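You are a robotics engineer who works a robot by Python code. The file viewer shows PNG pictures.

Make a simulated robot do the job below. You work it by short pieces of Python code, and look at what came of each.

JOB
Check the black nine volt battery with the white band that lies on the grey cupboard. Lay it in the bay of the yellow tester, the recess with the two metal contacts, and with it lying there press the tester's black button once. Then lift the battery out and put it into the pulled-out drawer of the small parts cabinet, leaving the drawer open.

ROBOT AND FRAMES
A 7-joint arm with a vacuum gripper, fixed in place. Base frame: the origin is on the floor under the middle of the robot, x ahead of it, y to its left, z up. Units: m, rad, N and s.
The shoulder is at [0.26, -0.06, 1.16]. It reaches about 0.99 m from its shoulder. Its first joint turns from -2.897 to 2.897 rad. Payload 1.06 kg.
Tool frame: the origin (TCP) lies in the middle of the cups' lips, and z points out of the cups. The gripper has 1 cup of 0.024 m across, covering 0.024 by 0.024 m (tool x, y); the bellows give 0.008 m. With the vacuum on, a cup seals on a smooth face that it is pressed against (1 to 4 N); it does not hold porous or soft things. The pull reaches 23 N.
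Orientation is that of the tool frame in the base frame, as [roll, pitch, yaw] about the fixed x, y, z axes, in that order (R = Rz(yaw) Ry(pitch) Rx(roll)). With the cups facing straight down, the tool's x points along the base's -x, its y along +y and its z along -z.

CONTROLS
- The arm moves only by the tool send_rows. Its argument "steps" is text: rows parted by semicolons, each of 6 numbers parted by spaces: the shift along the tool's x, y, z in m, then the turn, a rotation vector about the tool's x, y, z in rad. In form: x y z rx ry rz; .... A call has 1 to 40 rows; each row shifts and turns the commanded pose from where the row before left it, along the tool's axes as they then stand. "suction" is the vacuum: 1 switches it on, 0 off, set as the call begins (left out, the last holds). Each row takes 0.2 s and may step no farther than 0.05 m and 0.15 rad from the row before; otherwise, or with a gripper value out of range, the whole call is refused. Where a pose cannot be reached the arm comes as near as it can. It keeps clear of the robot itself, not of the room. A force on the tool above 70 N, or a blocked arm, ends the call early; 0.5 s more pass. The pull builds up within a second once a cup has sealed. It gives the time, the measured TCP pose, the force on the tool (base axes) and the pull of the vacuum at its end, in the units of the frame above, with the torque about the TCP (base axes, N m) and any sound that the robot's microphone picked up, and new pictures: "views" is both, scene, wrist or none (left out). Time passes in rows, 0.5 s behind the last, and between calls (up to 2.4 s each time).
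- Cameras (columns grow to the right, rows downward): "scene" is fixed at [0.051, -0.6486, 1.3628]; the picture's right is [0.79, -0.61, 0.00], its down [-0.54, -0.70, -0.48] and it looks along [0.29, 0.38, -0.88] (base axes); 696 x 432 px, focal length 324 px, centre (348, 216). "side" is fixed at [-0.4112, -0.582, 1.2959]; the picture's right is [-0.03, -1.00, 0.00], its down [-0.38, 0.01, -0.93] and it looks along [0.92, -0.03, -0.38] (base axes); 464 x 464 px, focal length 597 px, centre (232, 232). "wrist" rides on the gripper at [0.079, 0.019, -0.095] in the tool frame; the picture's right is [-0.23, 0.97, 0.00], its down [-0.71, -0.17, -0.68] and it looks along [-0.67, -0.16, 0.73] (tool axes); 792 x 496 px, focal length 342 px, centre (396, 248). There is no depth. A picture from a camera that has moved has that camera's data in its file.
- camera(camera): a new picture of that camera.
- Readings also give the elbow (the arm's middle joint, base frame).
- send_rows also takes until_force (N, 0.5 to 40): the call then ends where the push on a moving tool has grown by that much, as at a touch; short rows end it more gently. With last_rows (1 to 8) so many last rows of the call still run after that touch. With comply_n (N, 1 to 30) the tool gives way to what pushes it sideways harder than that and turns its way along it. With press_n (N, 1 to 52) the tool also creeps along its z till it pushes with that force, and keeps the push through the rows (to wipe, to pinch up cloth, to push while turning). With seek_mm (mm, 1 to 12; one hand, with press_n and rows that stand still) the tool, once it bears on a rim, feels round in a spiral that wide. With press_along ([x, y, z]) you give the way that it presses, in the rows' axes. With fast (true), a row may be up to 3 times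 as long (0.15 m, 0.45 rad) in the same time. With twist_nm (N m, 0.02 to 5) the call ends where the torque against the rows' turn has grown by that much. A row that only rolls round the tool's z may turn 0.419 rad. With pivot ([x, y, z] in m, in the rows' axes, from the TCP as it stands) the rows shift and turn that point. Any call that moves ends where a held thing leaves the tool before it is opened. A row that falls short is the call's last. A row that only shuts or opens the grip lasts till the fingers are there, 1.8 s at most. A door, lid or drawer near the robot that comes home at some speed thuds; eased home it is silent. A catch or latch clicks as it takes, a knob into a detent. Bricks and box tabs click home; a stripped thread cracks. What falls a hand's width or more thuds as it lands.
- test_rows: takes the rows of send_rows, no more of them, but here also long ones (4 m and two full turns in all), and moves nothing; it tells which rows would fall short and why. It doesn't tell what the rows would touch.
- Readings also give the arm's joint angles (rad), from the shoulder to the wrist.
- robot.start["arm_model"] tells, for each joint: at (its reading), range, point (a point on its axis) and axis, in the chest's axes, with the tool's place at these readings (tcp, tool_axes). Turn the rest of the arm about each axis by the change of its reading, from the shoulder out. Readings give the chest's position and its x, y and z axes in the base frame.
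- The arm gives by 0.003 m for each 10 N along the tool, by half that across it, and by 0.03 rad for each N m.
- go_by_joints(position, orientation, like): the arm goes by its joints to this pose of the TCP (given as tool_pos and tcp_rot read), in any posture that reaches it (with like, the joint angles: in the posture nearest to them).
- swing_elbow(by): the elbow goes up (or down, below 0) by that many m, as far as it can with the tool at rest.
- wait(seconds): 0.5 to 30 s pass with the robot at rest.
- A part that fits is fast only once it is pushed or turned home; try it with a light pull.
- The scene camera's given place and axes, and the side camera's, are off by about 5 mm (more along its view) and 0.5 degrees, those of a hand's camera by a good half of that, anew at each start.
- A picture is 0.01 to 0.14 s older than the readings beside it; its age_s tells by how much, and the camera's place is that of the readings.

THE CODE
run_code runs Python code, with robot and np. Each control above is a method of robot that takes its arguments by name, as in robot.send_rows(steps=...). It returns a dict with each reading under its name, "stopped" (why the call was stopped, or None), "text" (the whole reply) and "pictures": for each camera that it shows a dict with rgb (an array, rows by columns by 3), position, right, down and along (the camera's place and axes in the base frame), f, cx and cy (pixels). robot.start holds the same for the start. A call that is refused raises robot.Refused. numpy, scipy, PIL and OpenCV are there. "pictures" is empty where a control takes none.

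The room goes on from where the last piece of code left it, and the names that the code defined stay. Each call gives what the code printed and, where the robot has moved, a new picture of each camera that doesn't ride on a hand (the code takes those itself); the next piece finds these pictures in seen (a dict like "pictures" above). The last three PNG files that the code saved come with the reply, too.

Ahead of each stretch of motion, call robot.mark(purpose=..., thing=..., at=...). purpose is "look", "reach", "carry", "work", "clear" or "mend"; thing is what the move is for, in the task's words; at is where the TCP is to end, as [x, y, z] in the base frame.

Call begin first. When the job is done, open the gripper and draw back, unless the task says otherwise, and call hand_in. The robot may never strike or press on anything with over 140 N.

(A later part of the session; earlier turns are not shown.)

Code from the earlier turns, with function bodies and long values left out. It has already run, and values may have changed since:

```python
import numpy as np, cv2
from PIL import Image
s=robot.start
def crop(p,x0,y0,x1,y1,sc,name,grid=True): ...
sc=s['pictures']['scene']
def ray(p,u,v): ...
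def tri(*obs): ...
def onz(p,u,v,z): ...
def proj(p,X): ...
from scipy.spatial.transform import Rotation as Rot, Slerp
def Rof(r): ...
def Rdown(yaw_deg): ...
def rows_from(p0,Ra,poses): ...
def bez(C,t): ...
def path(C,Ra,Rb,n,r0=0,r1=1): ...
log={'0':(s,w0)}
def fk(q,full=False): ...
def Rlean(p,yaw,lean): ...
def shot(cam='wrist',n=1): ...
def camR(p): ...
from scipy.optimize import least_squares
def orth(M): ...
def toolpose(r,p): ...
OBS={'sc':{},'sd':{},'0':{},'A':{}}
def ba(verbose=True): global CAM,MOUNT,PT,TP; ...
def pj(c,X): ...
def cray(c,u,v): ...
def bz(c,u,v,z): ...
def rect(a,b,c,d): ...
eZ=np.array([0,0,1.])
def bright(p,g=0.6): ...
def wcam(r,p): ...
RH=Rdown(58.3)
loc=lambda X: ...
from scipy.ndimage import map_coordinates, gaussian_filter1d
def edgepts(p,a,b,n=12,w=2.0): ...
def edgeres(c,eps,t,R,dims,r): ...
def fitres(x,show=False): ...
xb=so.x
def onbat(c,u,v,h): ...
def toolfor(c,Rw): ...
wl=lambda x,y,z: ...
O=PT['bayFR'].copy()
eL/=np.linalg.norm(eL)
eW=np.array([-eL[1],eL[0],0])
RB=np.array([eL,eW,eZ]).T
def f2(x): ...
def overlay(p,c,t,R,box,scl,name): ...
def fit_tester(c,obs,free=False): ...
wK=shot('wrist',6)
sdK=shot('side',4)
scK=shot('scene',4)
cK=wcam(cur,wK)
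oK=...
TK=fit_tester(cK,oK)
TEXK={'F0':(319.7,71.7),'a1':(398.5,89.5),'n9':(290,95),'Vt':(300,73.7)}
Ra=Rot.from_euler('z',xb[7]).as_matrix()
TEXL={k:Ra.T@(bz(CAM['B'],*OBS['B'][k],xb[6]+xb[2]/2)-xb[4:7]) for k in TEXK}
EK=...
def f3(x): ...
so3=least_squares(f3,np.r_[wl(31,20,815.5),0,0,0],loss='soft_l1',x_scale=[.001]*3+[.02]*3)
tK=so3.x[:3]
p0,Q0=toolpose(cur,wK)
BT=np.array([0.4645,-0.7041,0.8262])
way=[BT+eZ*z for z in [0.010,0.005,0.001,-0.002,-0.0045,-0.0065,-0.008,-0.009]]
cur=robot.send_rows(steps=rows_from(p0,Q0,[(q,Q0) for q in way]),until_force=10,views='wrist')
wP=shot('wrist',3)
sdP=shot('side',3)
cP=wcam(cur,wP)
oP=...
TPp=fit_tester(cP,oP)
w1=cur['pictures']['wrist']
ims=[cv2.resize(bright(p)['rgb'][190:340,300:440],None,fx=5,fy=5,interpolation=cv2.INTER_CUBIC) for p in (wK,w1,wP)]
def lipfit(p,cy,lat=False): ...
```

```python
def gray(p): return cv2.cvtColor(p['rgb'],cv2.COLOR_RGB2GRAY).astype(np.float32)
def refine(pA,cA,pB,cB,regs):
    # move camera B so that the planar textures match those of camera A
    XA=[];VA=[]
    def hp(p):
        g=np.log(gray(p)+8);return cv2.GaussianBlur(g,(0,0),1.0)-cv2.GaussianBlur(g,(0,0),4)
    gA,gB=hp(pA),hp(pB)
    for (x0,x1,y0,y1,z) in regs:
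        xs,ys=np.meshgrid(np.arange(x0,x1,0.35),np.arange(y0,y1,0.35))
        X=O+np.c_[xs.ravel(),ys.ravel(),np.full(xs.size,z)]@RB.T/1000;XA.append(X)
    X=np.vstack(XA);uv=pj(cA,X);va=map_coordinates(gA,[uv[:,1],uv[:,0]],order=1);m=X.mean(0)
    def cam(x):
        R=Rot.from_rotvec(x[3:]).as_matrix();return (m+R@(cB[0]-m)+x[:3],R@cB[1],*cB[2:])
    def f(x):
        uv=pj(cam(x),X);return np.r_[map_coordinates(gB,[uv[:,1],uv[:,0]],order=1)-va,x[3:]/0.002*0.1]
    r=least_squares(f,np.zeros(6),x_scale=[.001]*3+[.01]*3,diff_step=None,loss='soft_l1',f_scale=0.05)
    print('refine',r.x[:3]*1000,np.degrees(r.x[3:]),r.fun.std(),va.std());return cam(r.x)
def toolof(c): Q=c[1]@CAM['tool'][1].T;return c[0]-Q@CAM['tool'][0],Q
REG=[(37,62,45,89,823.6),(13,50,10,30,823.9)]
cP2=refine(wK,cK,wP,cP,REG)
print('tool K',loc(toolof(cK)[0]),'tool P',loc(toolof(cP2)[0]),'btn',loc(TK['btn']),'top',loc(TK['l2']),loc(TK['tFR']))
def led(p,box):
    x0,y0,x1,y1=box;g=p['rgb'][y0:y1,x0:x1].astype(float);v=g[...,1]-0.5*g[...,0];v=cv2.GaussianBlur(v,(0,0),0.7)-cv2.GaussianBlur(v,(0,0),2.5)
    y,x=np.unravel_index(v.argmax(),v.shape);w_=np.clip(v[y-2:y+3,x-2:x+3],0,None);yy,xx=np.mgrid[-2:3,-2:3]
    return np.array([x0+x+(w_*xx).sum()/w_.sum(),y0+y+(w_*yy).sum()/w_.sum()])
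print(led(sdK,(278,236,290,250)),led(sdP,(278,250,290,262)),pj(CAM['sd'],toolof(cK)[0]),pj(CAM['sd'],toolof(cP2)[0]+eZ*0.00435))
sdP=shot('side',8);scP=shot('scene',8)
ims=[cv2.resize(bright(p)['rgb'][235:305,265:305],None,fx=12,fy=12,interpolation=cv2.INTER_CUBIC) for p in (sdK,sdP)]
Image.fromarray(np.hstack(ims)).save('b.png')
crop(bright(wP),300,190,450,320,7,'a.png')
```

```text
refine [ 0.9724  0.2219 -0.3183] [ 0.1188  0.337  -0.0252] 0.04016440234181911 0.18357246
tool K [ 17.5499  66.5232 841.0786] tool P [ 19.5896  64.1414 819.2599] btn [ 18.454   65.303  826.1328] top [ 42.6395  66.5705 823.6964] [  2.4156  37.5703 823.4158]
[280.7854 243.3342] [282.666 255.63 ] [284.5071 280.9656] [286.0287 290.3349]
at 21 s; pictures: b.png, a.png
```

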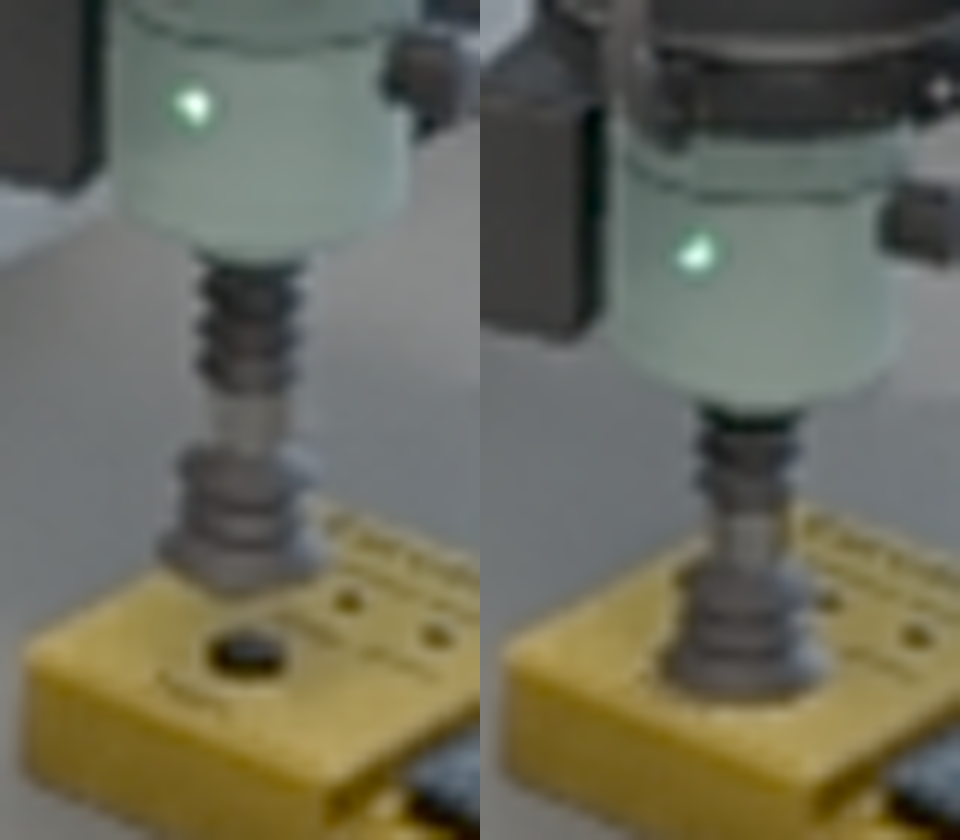

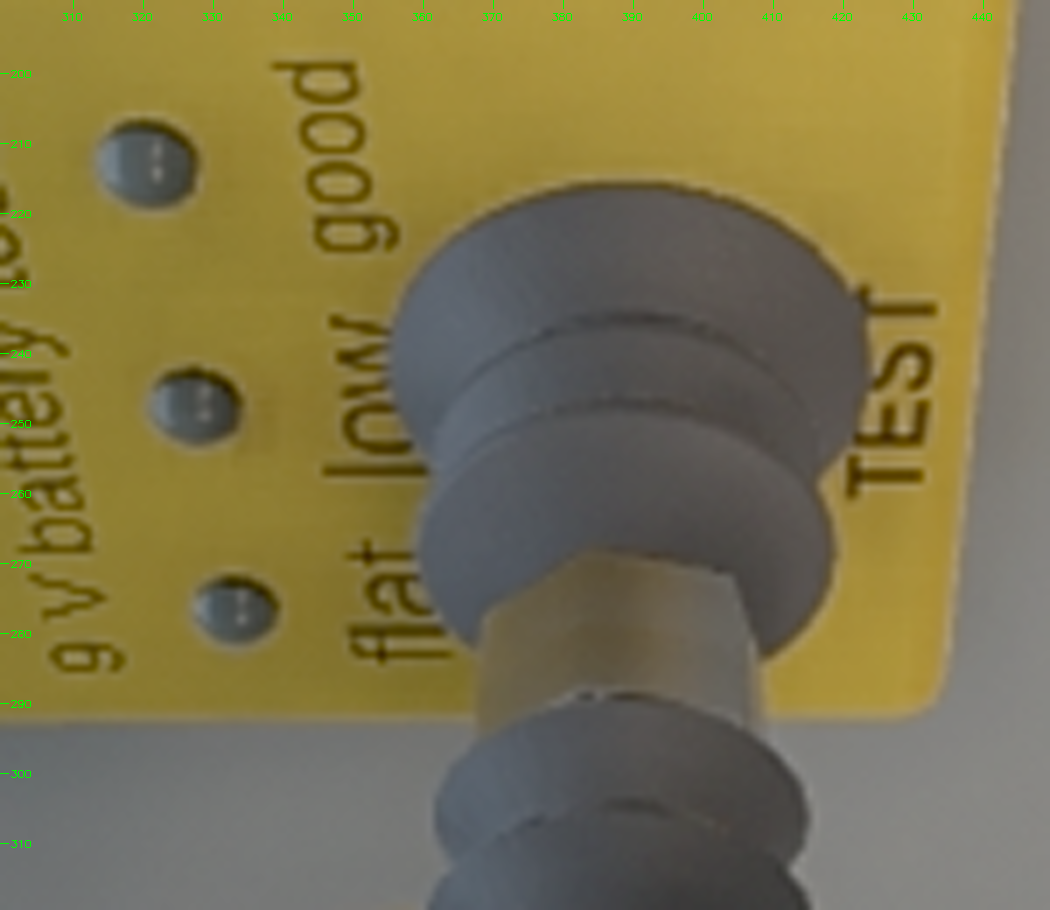

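```python
p0,Q0=toolpose(cur,wP)
robot.mark(purpose='work',thing="tester's black button",at=(p0-eZ*0.0055).tolist())
cur=robot.send_rows(steps=rows_from(p0,Q0,[(p0-eZ*z,Q0) for z in(0.002,0.004,0.0055)]),until_force=10,views='wrist')
print(cur['text'])
wQ=shot('wrist',3);log['Q']=(cur,wQ)
cQ=refine(wK,cK,wQ,wcam(cur,wQ),REG)
print(loc(toolof(cQ)[0]),lipfit(wQ,246))
crop(wQ,210,20,480,340,3,'a.png')
sdQ=shot('side',6)
ims=[cv2.resize(bright(p)['rgb'][235:305,265:305],None,fx=10,fy=10,interpolation=cv2.INTER_CUBIC) for p in (sdK,sdP,sdQ)]
Image.fromarray(np.hstack(ims)).save('b.png')
```

```text
time: 21.8
tool_pos: [0.463, -0.7054, 0.8158]
tcp_rot: [-3.134, -0.001, -2.12]
force: [2.4, -3.2, 7.8]
torque: [0.1, 0.06, 0.04]
pull: 0.1
joint angles: [1.318, 1.201, 0.258, 1.299, -0.386, 0.684, -1.943]
elbow: [0.3696, -0.4435, 1.2731]
joints allow a turn about the tool's z of: [5.585, -1.396]
chest position: [0.2616, -0.0018, 1.1594]
chest axes: [[1.0, 0.0, -0.0008], [0.0, 1.0, 0.0014], [0.0008, -0.0014, 1.0]]
refine [ 0.5484 -0.4516 -0.7853] [0.5825 0.7041 0.0209] 0.0420589453110072 0.18357246
[ 19.2033  64.2305 815.5889] (array([ 0.0028, -0.2426, -8.7818, 12.6131]), array([ 0.2884, -0.2039]))
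at 22 s; pictures: scene, side, a.png, b.png
```

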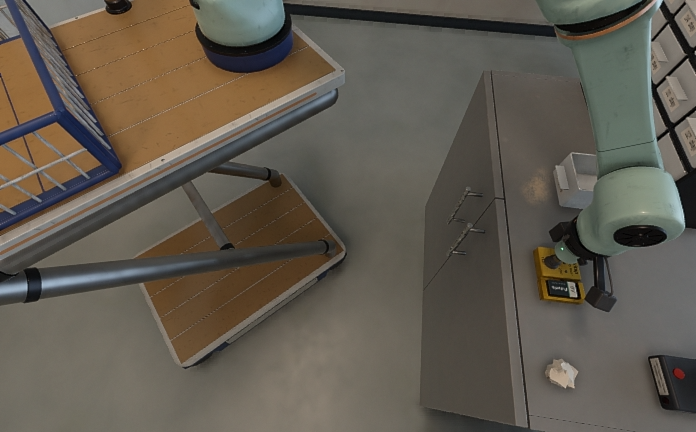

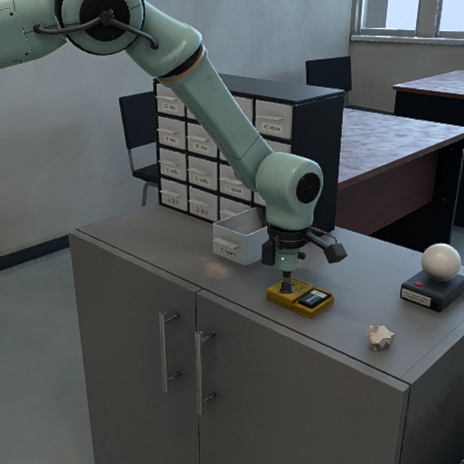

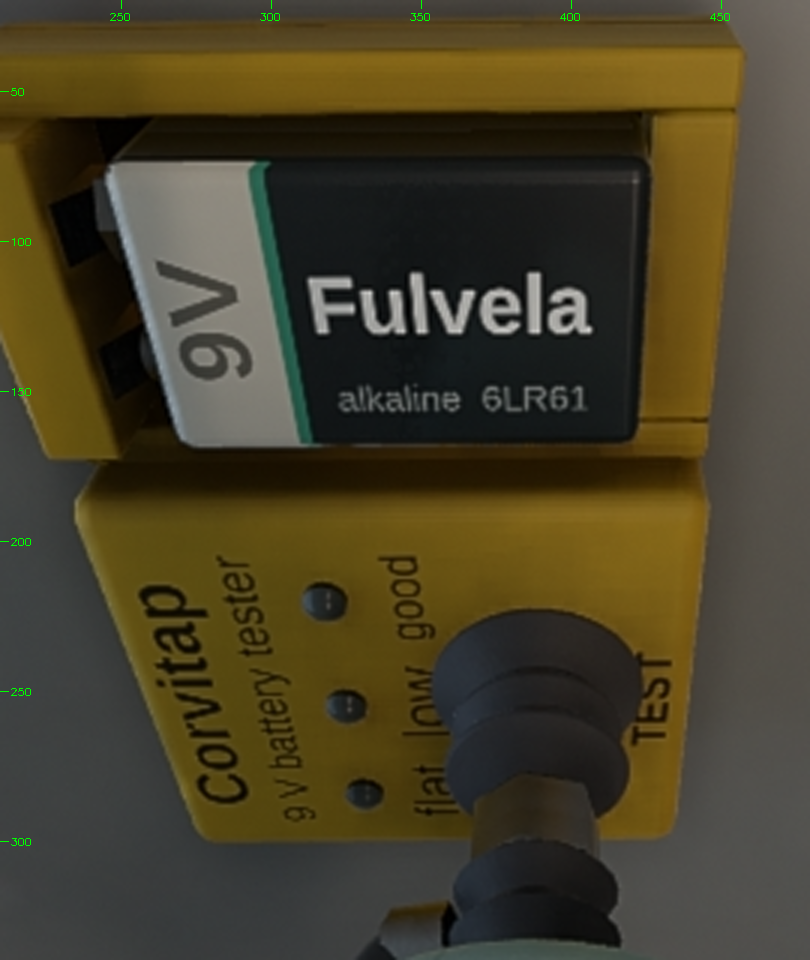

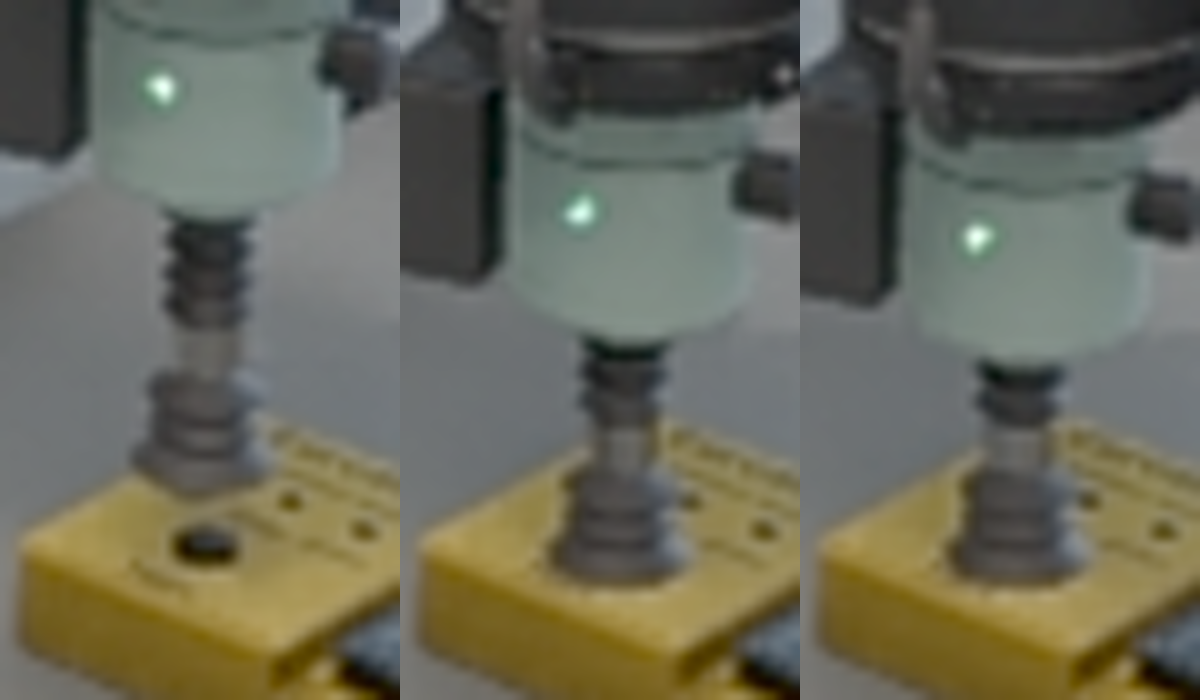

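```python
p0,Q0=toolpose(cur,wQ)
robot.mark(purpose='clear',thing="tester's black button",at=[p0[0],p0[1],0.8245])
cur=robot.send_rows(steps=rows_from(p0,Q0,[(p0+eZ*z,Q0) for z in(0.004,0.0095,0.0126)]),views='wrist')
print(cur['text'])
wR=shot('wrist',6);log['R']=(cur,wR)
cR=refine(wK,cK,wR,wcam(cur,wR),REG)
print(loc(toolof(cR)[0]),lipfit(wR,234.5))
crop(wR,210,20,480,340,3,'a.png')
sdR=shot('side',6)
ims=[cv2.resize(bright(p)['rgb'][235:305,265:305],None,fx=10,fy=10,interpolation=cv2.INTER_CUBIC) for p in (sdK,sdQ,sdR)]
Image.fromarray(np.hstack(ims)).save('b.png')
ims=[cv2.resize(bright(p)['rgb'][195:335,345:435],None,fx=6,fy=6,interpolation=cv2.INTER_CUBIC) for p in (wK,wR)]
Image.fromarray(np.hstack(ims)).save('c.png')
```

```text
time: 22.8
tool_pos: [0.4636, -0.7054, 0.8242]
tcp_rot: [-3.139, -0.001, -2.118]
force: [-0.6, 0.8, 0.8]
torque: [0.0, -0.02, 0.01]
pull: 0.0
joint angles: [1.318, 1.185, 0.262, 1.307, -0.382, 0.695, -1.943]
elbow: [0.3691, -0.4415, 1.2839]
joints allow a turn about the tool's z of: [5.585, -1.396]
chest position: [0.2617, -0.002, 1.1593]
chest axes: [[1.0, 0.0, -0.0009], [0.0, 1.0, 0.0015], [0.0009, -0.0015, 1.0]]
refine [ 1.1863  0.2281 -0.9874] [0.6014 0.5346 0.026 ] 0.04031492833900458 0.18357246
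[ 19.0561  64.7406 823.8386] (array([ 0.0066, -0.0364, -0.9126, 12.5783]), array([ 0.0271, -0.2747]))
at 23 s; pictures: scene, side, a.png, b.png, c.png
```

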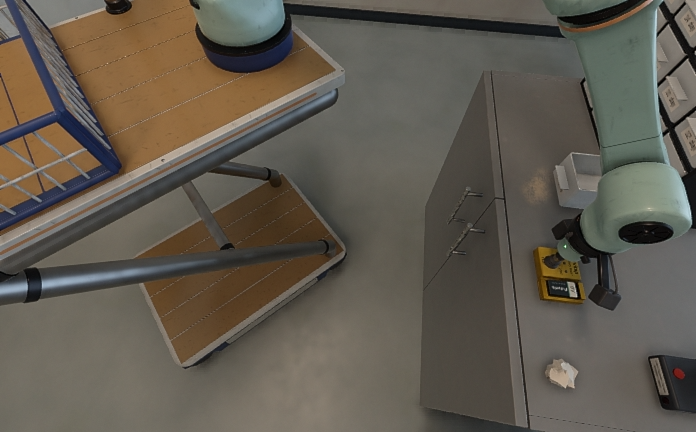

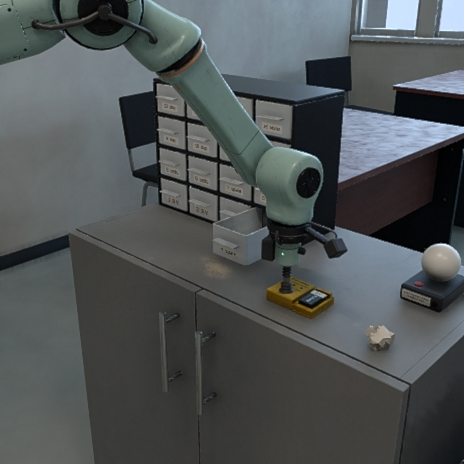

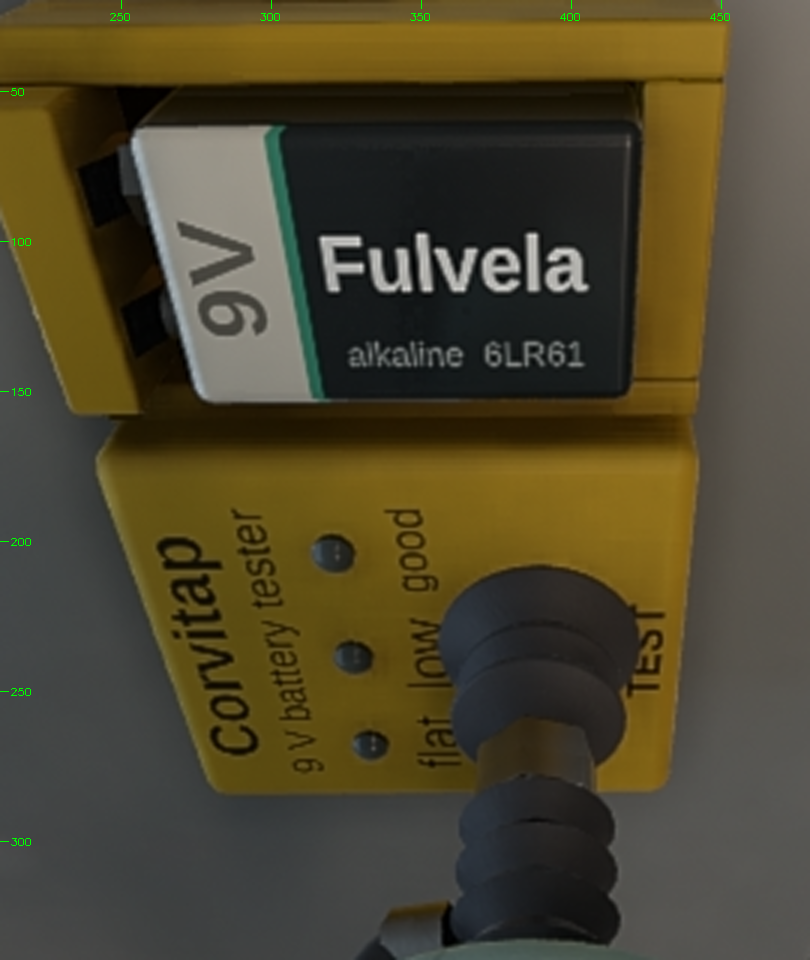

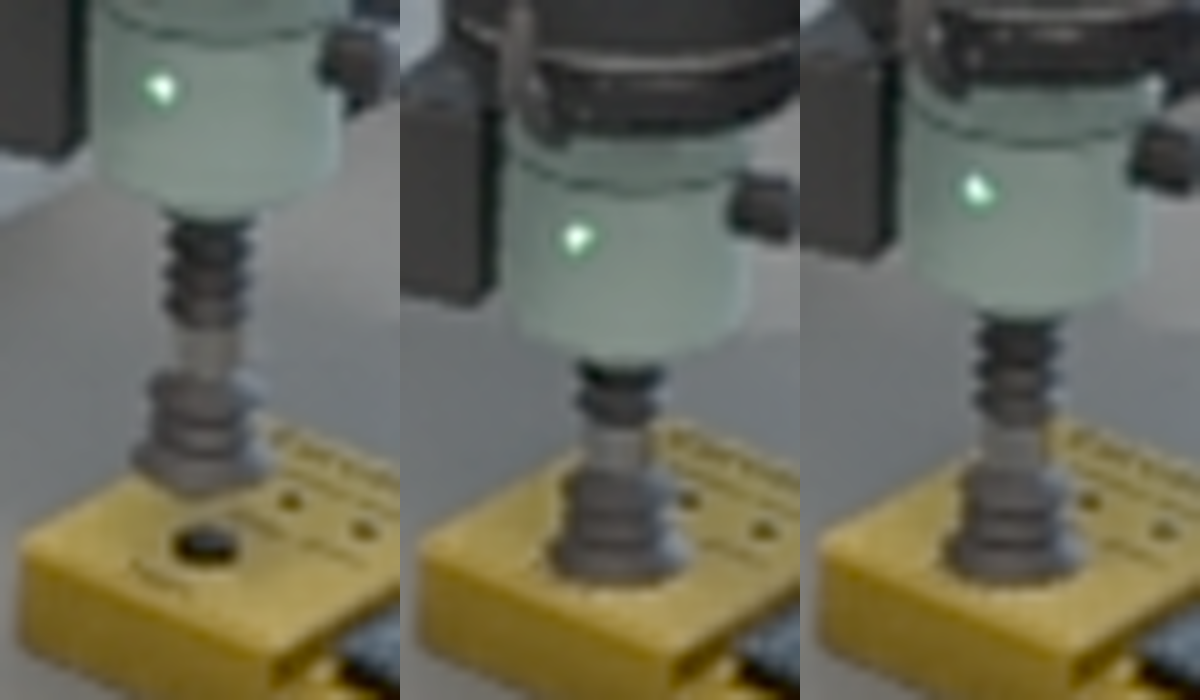

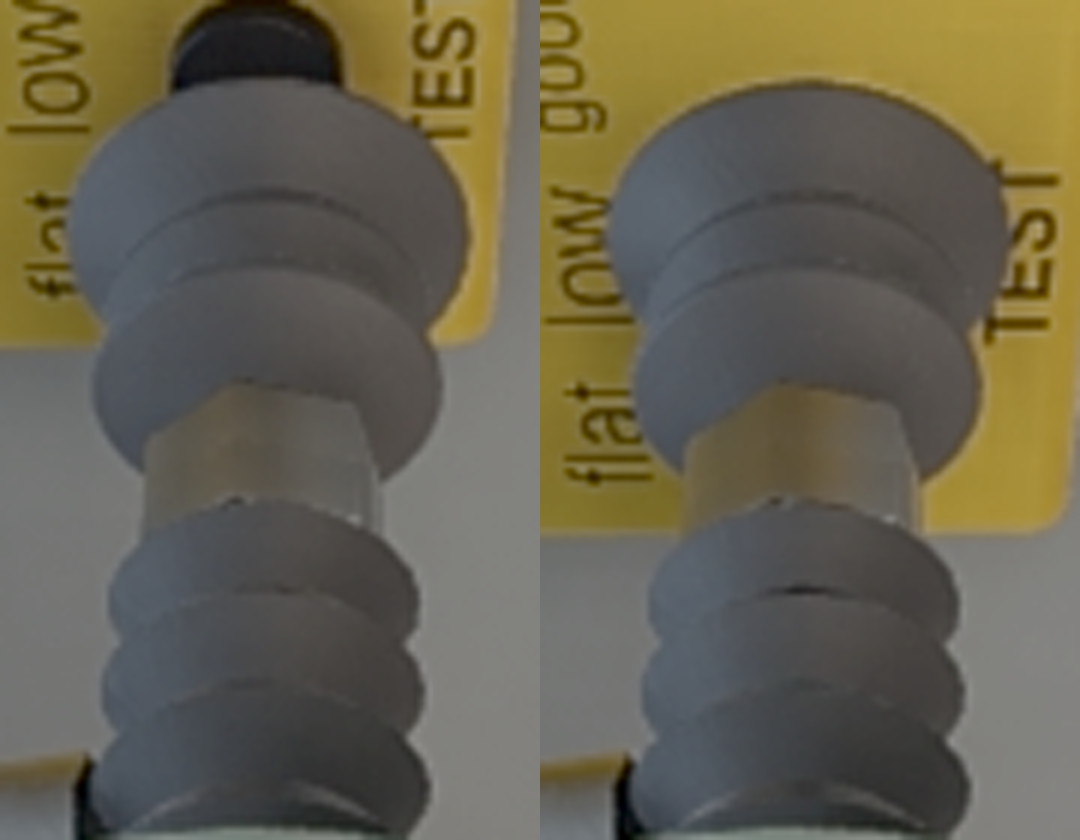

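```python
p0,Q0=toolpose(cur,wR)
sh=-0.0030*eL+0.0107*eW
way=[p0+eZ*0.0035,p0+eZ*0.006+sh*0.25,p0+eZ*0.0065+sh*0.7,p0+eZ*0.005+sh]+[p0+sh+eZ*z for z in(0.002,-0.002,-0.006,-0.0095,-0.012)]
robot.mark(purpose='work',thing="tester's black button",at=(p0+sh-eZ*0.008).tolist())
cur=robot.send_rows(steps=rows_from(p0,Q0,[(q,Q0) for q in way]),until_force=12,views='wrist')
print(cur['text'])
wS=shot('wrist',4);log['S']=(cur,wS)
print(loc(toolpose(cur,wS)[0]))
crop(wS,210,0,480,320,3,'a.png')
crop(bright(wS),300,170,450,320,6,'c.png')
sdS=shot('side',6)
crop(bright(sdS),260,255,345,325,11,'b.png')
```

```text
time: 24.9
tool_pos: [0.4686, -0.6961, 0.8157]
tcp_rot: [-3.137, -0.002, -2.119]
force: [-1.8, 0.9, 8.6]
torque: [0.01, -0.04, 0.04]
pull: 0.0
joint angles: [1.302, 1.187, 0.25, 1.333, -0.382, 0.661, -1.925]
elbow: [0.3756, -0.4401, 1.2799]
joints allow a turn about the tool's z of: [5.585, -1.571]
chest position: [0.2614, -0.0016, 1.1594]
chest axes: [[1.0, 0.0, -0.0007], [0.0, 1.0, 0.0012], [0.0007, -0.0012, 1.0]]
heard: click
[ 16.3025  74.4512 816.353 ]
at 25 s; pictures: scene, side, a.png, c.png, b.png
```

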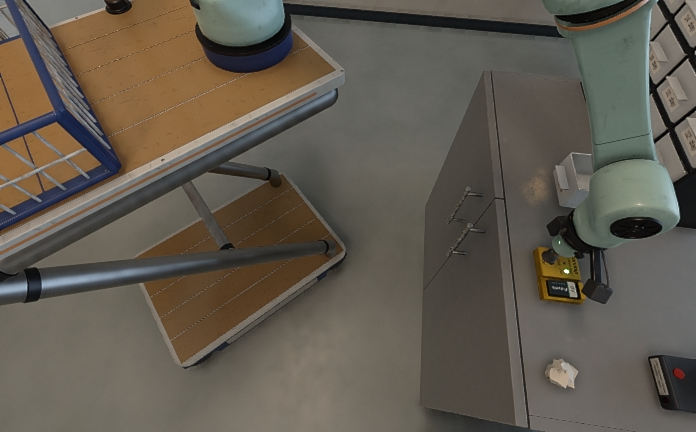

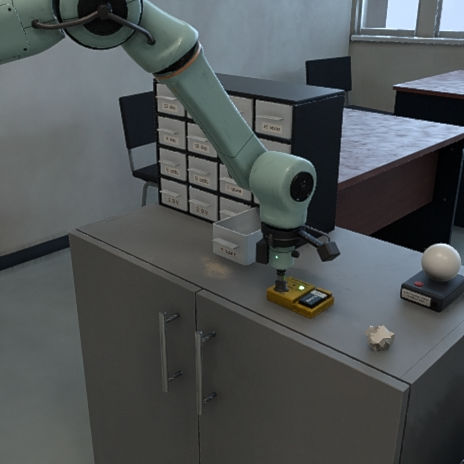

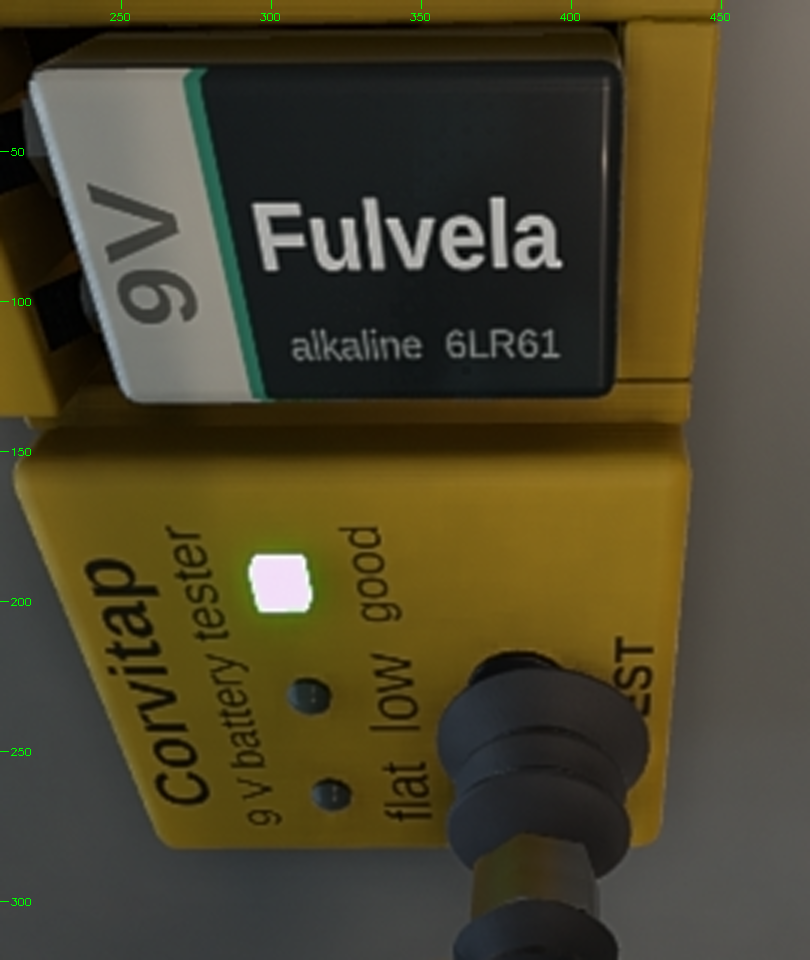

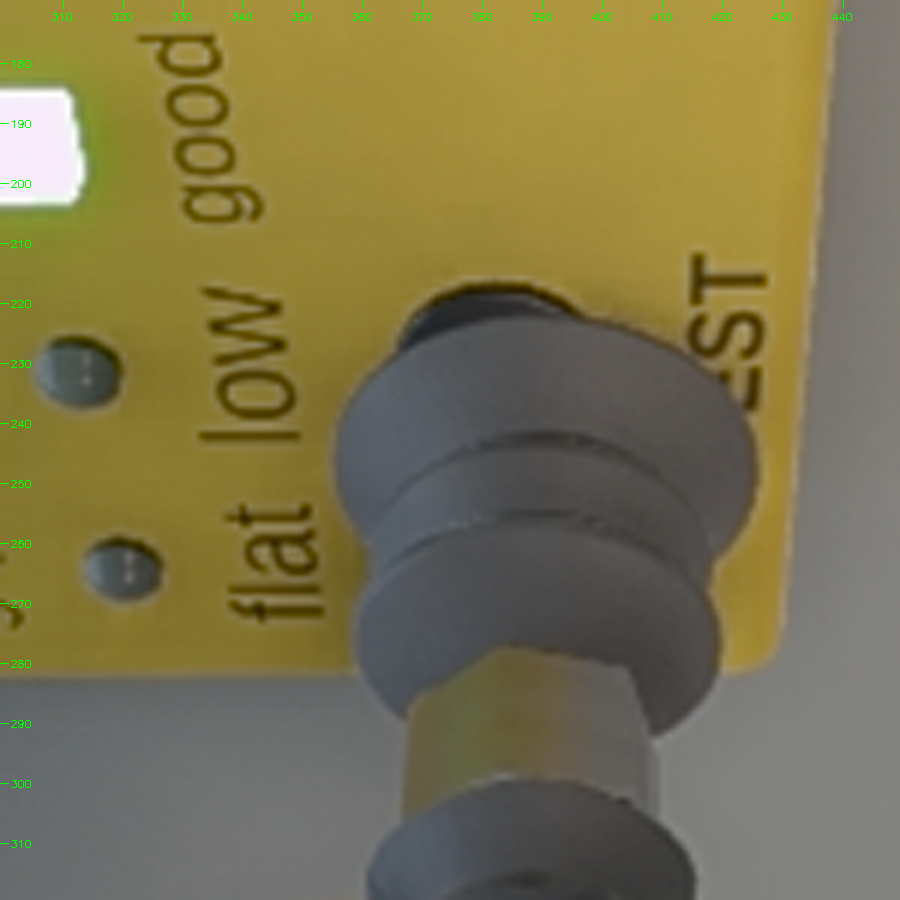

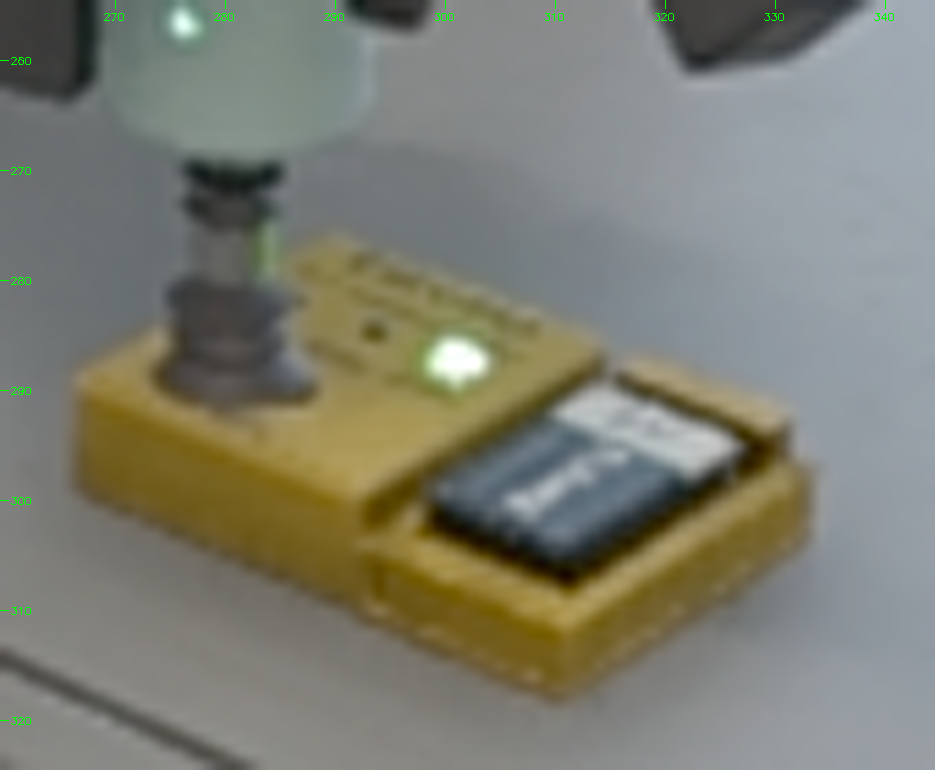

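```python
def ikpath(q,p1,Q1,n=40,Wt=np.ones(7)):
    q=np.array(q,float);p0,Q0=fk(q);sl=Slerp([0,1],Rot.from_matrix([Q0,Q1]))
    for i in range(1,n+3):
        u=min(1,i/n);x,Q,pts_,axs=fk(q,True)
        e=np.r_[p0+(np.array(p1)-p0)*u-x,Rot.from_matrix(sl(u).as_matrix()@Q.T).as_rotvec()]
        J=np.vstack([np.cross(axs,x-pts_).T,axs.T]);q=q+Wt*(np.linalg.pinv(J*Wt)@e)
    return q
seq=['0','A','B','G','H','I','K','S']
for a,b in zip(seq[:-1],seq[1:]):
    qa=log[a][0]['joint angles'];qb=log[b][0]['joint angles']
    print(a,b,ikpath(qa,*fk(qb)).round(3),qb)
for k in ['dFR','dFL','dBR','dFRb','cabFRb']: print(k,loc(PT[k]).round(1))
print('cab top',[(z,pj(CAM['sd'],[*PT['cabFRb'][:2],z]).round(1)) for z in(1.09,1.1,1.11)])
o,d=cray(CAM['H'],166,480);print('handle',[loc(bz(CAM['H'],166,480,z)).round(0) for z in(.91,.915,.92)],[loc(bz(CAM['H'],189,480,z)).round(0) for z in(.91,.915,.92)])
D=(loc(PT['dFR'])+loc(PT['dFL']))/2
for lean in(0,7,10):
    Q=Rot.from_rotvec(-eW*np.radians(lean)).as_matrix()@RH
    q=ikpath(cur['joint angles'],wl(D[0]+32,D[1],830),Q);x,_,pp,ax=fk(q,True)
    print(lean,q.round(2),'wrist',loc(pp[5]).round(0),'axis6',(ax[5]@RB).round(2),'cap',loc(pp[5]+0.107*ax[5]).round(0),'elbow',loc(pp[3]).round(0))
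# outline check of a simple arm model
def armpts(q):
    x,Q,pp,ax=fk(q,True);out=[];a6=ax[5];u=np.cross(a6,ax[4]);u/=np.linalg.norm(u);v=np.cross(a6,u)
    th=np.linspace(0,2*np.pi,40)[:,None]
    for off,r in[(-0.05,0.042),(0,0.048),(0.04,0.048),(0.07,0.048),(0.097,0.04),(0.11,0.022)]: out.append(pp[5]+off*a6+r*(np.cos(th)*u+np.sin(th)*v))
    for t in(0.05,0.1,0.15,0.2): out.append(pp[5]+0.068*a6-t*ax[4]+(0.048*np.cos(th)*u+0.04*np.sin(th)*a6))
    for h,r in[(0.10,0.042),(0.13,0.042)]: out.append(x-h*Q[:,2]+r*(np.cos(th)*Q[:,0]+np.sin(th)*Q[:,1]))
    return np.vstack(out)
def drawarm(p,c,q,scl=2):
    im=cv2.resize(p['rgb'],None,fx=scl,fy=scl,interpolation=cv2.INTER_CUBIC).copy()
    for uv in pj(c,armpts(q)): cv2.circle(im,tuple(((uv+.5)*scl).astype(int).tolist()),1,(255,0,0),-1)
    return im
Image.fromarray(drawarm(sc,CAM['sc'],s['joint angles'])).save('a.png')
Image.fromarray(drawarm(scK,CAM['sc'],log['K'][0]['joint angles'],3)[:1000,1400:]).save('b.png')
Image.fromarray(drawarm(sdK,CAM['sd'],log['K'][0]['joint angles'],3)[:1000,400:1200]).save('c.png')
```

```text
0 A [ 1.565  1.045  0.291  1.262 -0.372  0.744 -2.169] [1.569, 1.045, 0.297, 1.264, -0.38, 0.744, -2.164]
A B [ 1.431  1.415  0.366  0.707 -0.486  0.84  -2.145] [1.431, 1.415, 0.365, 0.707, -0.485, 0.84, -2.145]
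B G [ 1.412  1.552  0.422  0.506 -0.528  0.906 -2.183] [1.412, 1.552, 0.421, 0.506, -0.527, 0.906, -2.183]
G H [ 1.38   1.143  0.302  1.196 -0.372  0.846 -2.014] [1.381, 1.143, 0.304, 1.197, -0.375, 0.846, -2.012]
H I [ 1.356  1.187  0.236  1.269 -0.406  0.611 -1.977] [1.356, 1.187, 0.237, 1.269, -0.407, 0.611, -1.976]
I K [ 1.318  1.148  0.26   1.332 -0.372  0.705 -1.945] [1.319, 1.148, 0.262, 1.332, -0.374, 0.705, -1.943]
K S [ 1.301  1.187  0.249  1.333 -0.38   0.661 -1.926] [1.302, 1.187, 0.25, 1.333, -0.382, 0.661, -1.925]
dFR [ 66.3 195.8 870.7]
dFL [ 67.  280.4 870.7]
dBR [185.6 195.6 870.7]
dFRb [ 65.9 195.  811.4]
cabFRb [182.9 184.6 802.7]
cab top [(1.09, array([295.2, 106.7])), (1.1, array([295.4, 101.1])), (1.11, array([295.7,  95.5]))]
handle [array([203., 246., 910.]), array([191., 224., 915.]), array([178., 203., 920.])] [array([186., 246., 910.]), array([174., 225., 915.]), array([163., 203., 920.])]
0 [ 1.03  1.22  0.26  1.2  -0.36  0.77 -1.69] wrist [  99.  238. 1028.] axis6 [-0.11  0.99  0.  ] cap [  87.  344. 1028.] elbow [-190.  288. 1266.]
7 [ 1.02  1.17  0.22  1.32 -0.35  0.56 -1.68] wrist [  75.  238. 1027.] axis6 [-0.12  0.99 -0.02] cap [  61.  344. 1025.] elbow [-195.  291. 1285.]
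10 [ 1.02  1.15  0.2   1.37 -0.34  0.48 -1.68] wrist [  64.  238. 1025.] axis6 [-0.13  0.99 -0.02] cap [  51.  344. 1023.] elbow [-197.  293. 1292.]
at 25 s; pictures: a.png, b.png, c.png
```

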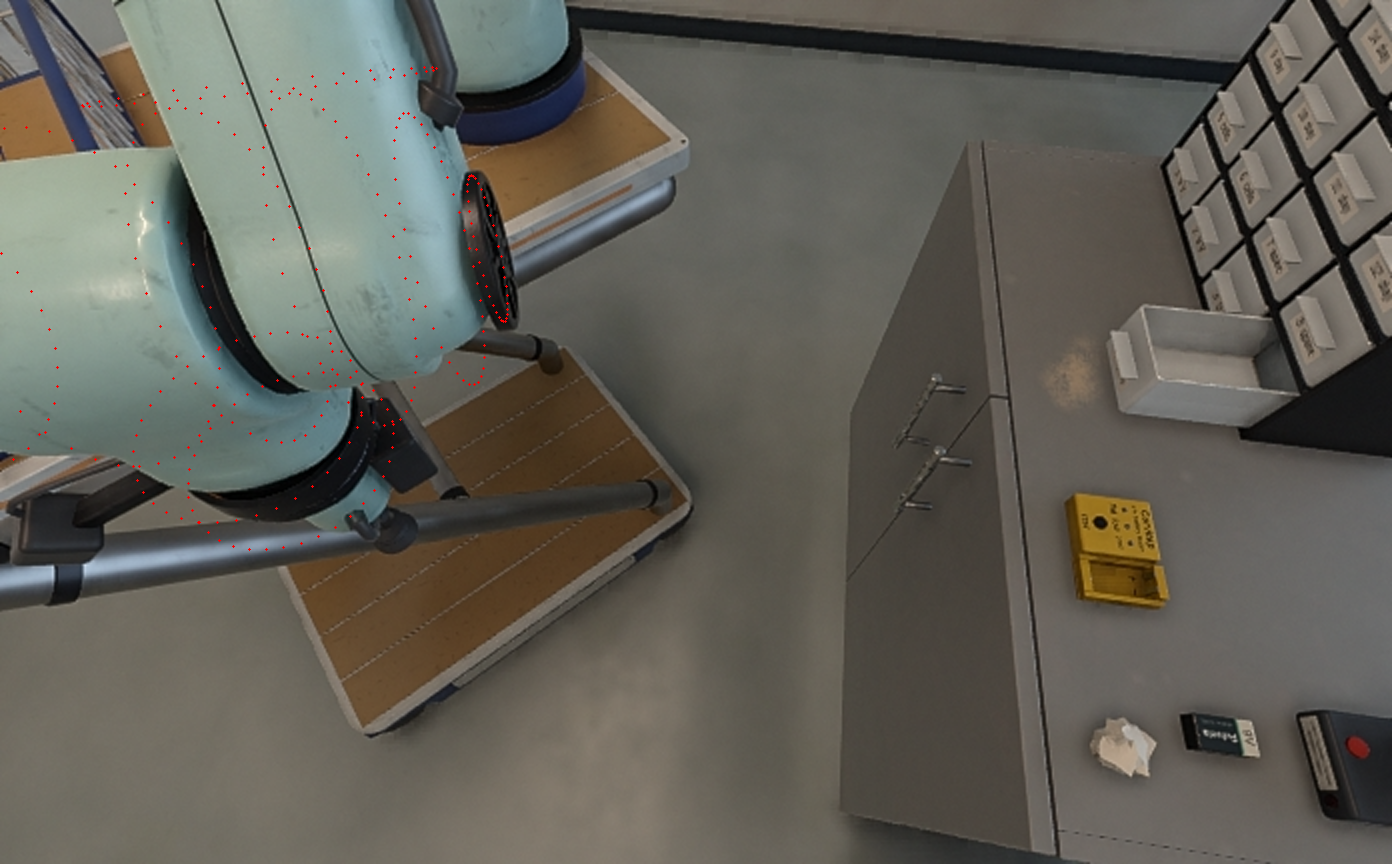

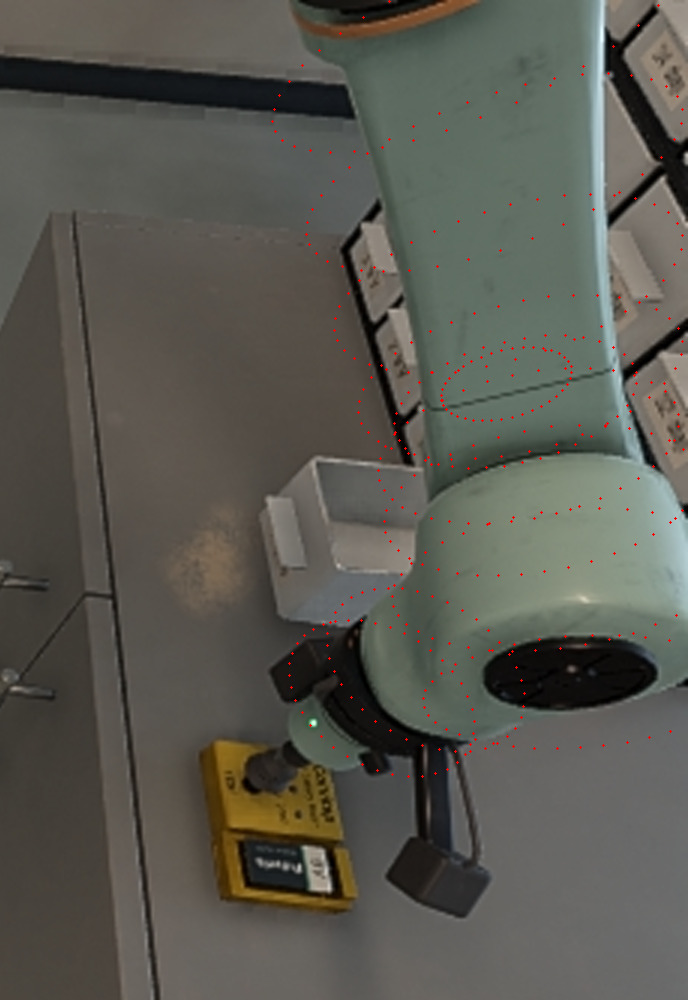

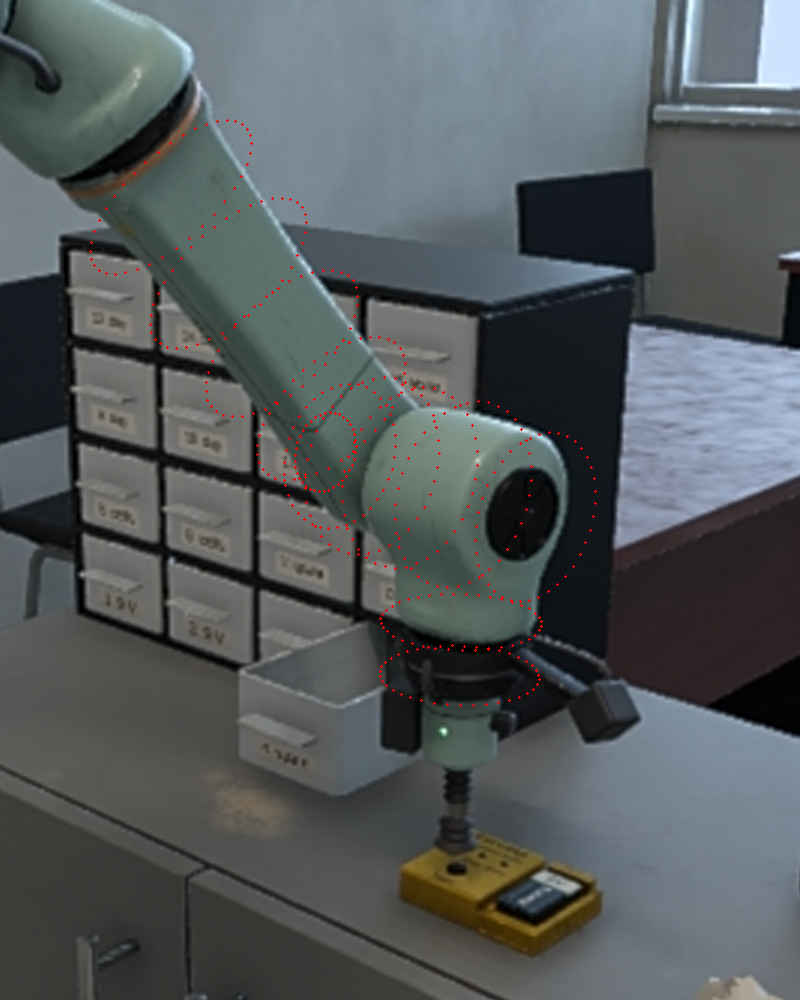

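```python
cS=refine(wK,cK,wS,wcam(cur,wS),[(49,62,45,89,823.6),(13,50,10,30,823.9)])
ps,Q0=toolof(cS)[0],toolpose(cur,wS)[1];print(loc(ps))
p0=np.r_[(ps[:2]+toolpose(cur,wS)[0][:2])/2,0.8123]   # commanded height
G2=wl(28.5,19.5,823.3)
L=G2+eZ*0.011
robot.mark(purpose='reach',thing='battery in the bay of the yellow tester',at=G2.tolist())
pp_=path([p0,p0+eZ*0.055,L+eZ*0.022,L],Q0,Q0,9)
print([loc(a).round(0).tolist() for a,b in pp_])
cur=robot.send_rows(steps=rows_from(p0,Q0,pp_))
print(cur['text'])
wL=shot('wrist',4);log['L']=(cur,wL)
cL=wcam(cur,wL);print(loc(toolof(cL)[0]))
crop(bright(wL),280,135,490,330,5,'a.png')
for k in ['bayBR','bayFR','bayFL','inFR','botBR','botFR','cw1','cw2','cw3','cw4','btn']: print(k,pj(cL,TK[k]).round(1))
```

```text
refine [ 0.2056 -0.0104 -0.2813] [1.0859 0.9217 0.049 ] 0.06908397085768359 0.20857315
[ 16.2508  74.5816 816.776 ]
[[16.0, 74.0, 815.0], [16.0, 74.0, 824.0], [17.0, 70.0, 835.0], [19.0, 61.0, 846.0], [22.0, 48.0, 852.0], [25.0, 34.0, 851.0], [28.0, 24.0, 845.0], [28.0, 20.0, 837.0], [28.0, 20.0, 834.0]]
time: 27.2
tool_pos: [0.4394, -0.7424, 0.8328]
tcp_rot: [-3.141, 0.0, -2.119]
force: [1.0, 0.5, -0.2]
torque: [0.02, -0.03, 0.01]
pull: 0.0
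joint angles: [1.377, 1.234, 0.302, 1.157, -0.4, 0.803, -2.012]
elbow: [0.3508, -0.4532, 1.2626]
joints allow a turn about the tool's z of: [5.585, -1.222]
chest position: [0.2616, -0.0021, 1.1593]
chest axes: [[1.0, -0.0001, -0.0009], [0.0001, 1.0, 0.0016], [0.0009, -0.0016, 1.0]]
[ 27.9434  20.0105 833.2537]
bayBR [281.7 163.5]
bayFR [458.9 161.8]
bayFL [449.4 238.1]
inFR [438.1 173.4]
botBR [291.  147.7]
botFR [453.6 145.9]
cw1 [280.7 184.6]
cw2 [300.4 184.2]
cw3 [313.9 242.5]
cw4 [296.2 242.4]
btn [410.1 295.9]
at 27 s; pictures: scene, side, a.png
```

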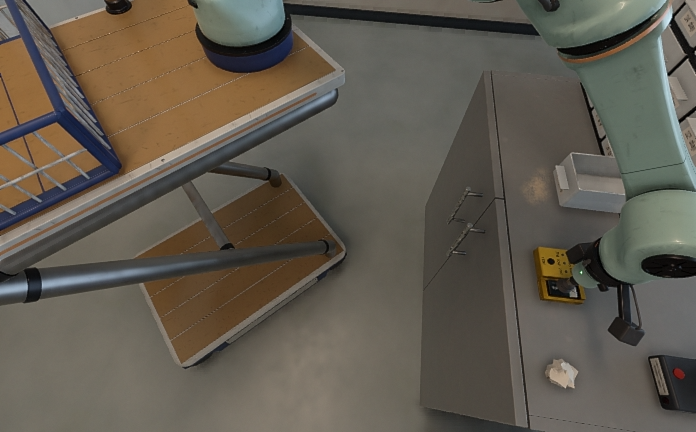

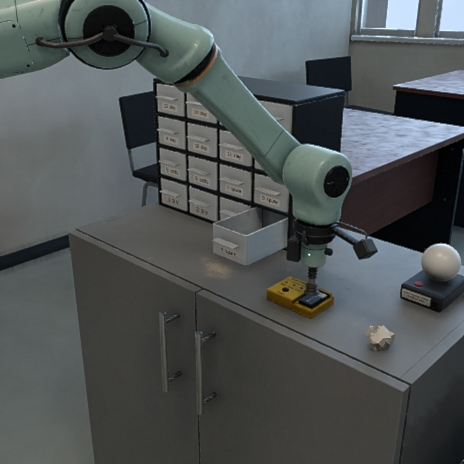

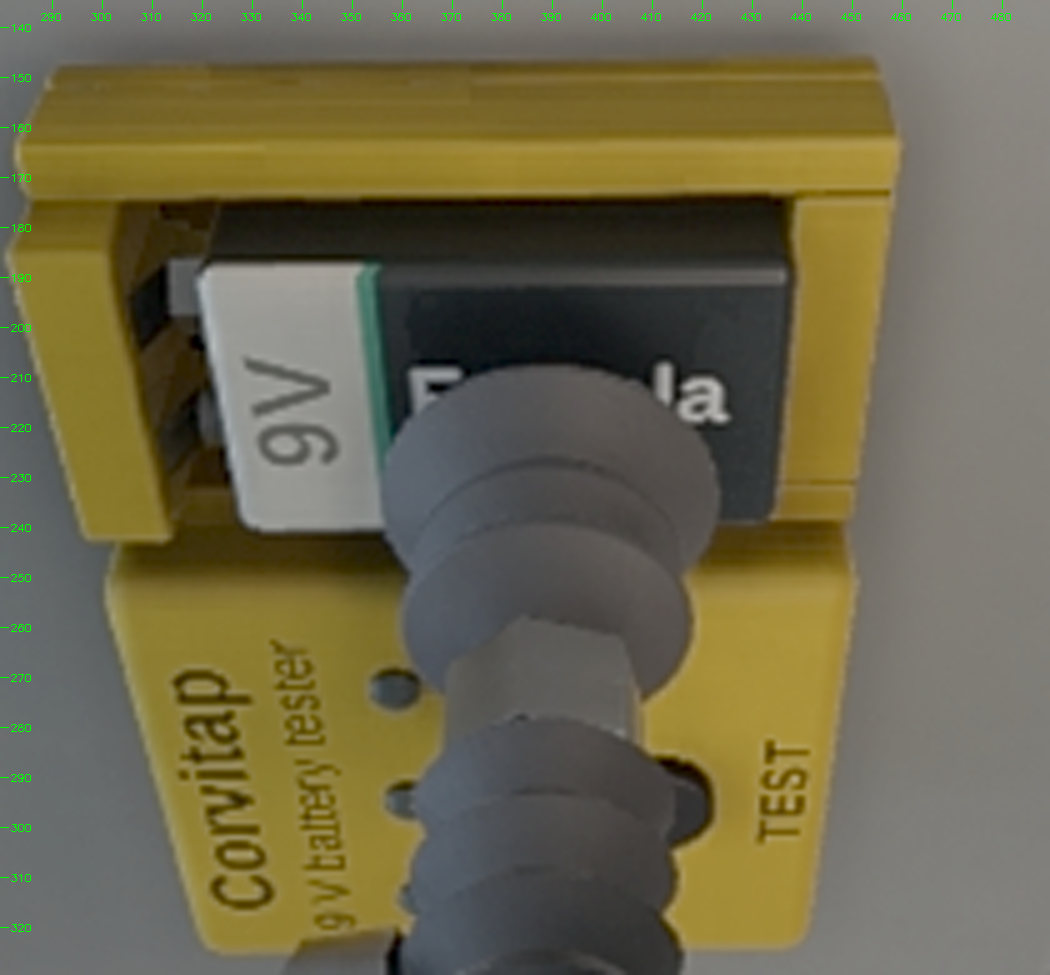

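```python
p0,Q0=toolpose(cur,wL)
way=[G2+eZ*z for z in(0.006,0.002,-0.001,-0.003,-0.0045,-0.006)]
cur=robot.send_rows(steps=rows_from(p0,Q0,[(q,Q0) for q in way]),suction=1,until_force=4)
print(cur['text'])
wM=shot('wrist',2);log['M']=(cur,wM)
crop(bright(wM),280,135,490,330,4,'a.png')
if cur['pull']>15:
    p0,Q0=toolpose(cur,wM)
    DP=wl(D[0]+31,D[1]-5,828)
    robot.mark(purpose='carry',thing='battery to the pulled-out drawer of the small parts cabinet',at=DP.tolist())
    cur=robot.send_rows(steps=rows_from(p0,Q0,[(p0+eZ*z+eL*min(z*0.1,0.001),Q0) for z in(0.002,0.006,0.012,0.02)]))
    print(cur['text'])
    wN=shot('wrist',4);log['N']=(cur,wN)
    crop(bright(wN),280,110,490,330,4,'b.png')
    crop(bright(shot('side',3)),260,255,345,325,10,'c.png')
```

```text
time: 28.7
tool_pos: [0.4399, -0.7424, 0.8223]
tcp_rot: [-3.141, 0.0, -2.119]
force: [0.4, -0.2, 0.7]
torque: [0.0, -0.01, -0.03]
pull: 22.4
joint angles: [1.375, 1.258, 0.3, 1.138, -0.405, 0.799, -2.012]
elbow: [0.3492, -0.4563, 1.2512]
joints allow a turn about the tool's z of: [5.585, -1.222]
chest position: [0.2613, -0.0003, 1.16]
chest axes: [[1.0, 0.0, -0.0007], [0.0, 1.0, 0.0008], [0.0007, -0.0008, 1.0]]
stopped in row 5: the force on the tool changed by as much as was asked; the commanded pose now lies on the row's line, as far along as the tool got
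time: 29.9
tool_pos: [0.44, -0.7435, 0.8436]
tcp_rot: [3.14, 0.0, -2.119]
force: [1.0, -0.1, -1.2]
torque: [-0.04, 0.02, 0.02]
pull: 23.3
joint angles: [1.379, 1.222, 0.305, 1.155, -0.396, 0.82, -2.014]
elbow: [0.3485, -0.4529, 1.2673]
joints allow a turn about the tool's z of: [5.585, -1.222]
chest position: [0.2613, -0.0004, 1.16]
chest axes: [[1.0, 0.0, -0.0007], [0.0, 1.0, 0.0009], [0.0007, -0.0009, 1.0]]
at 30 s; pictures: scene, side, a.png, b.png, c.png
```

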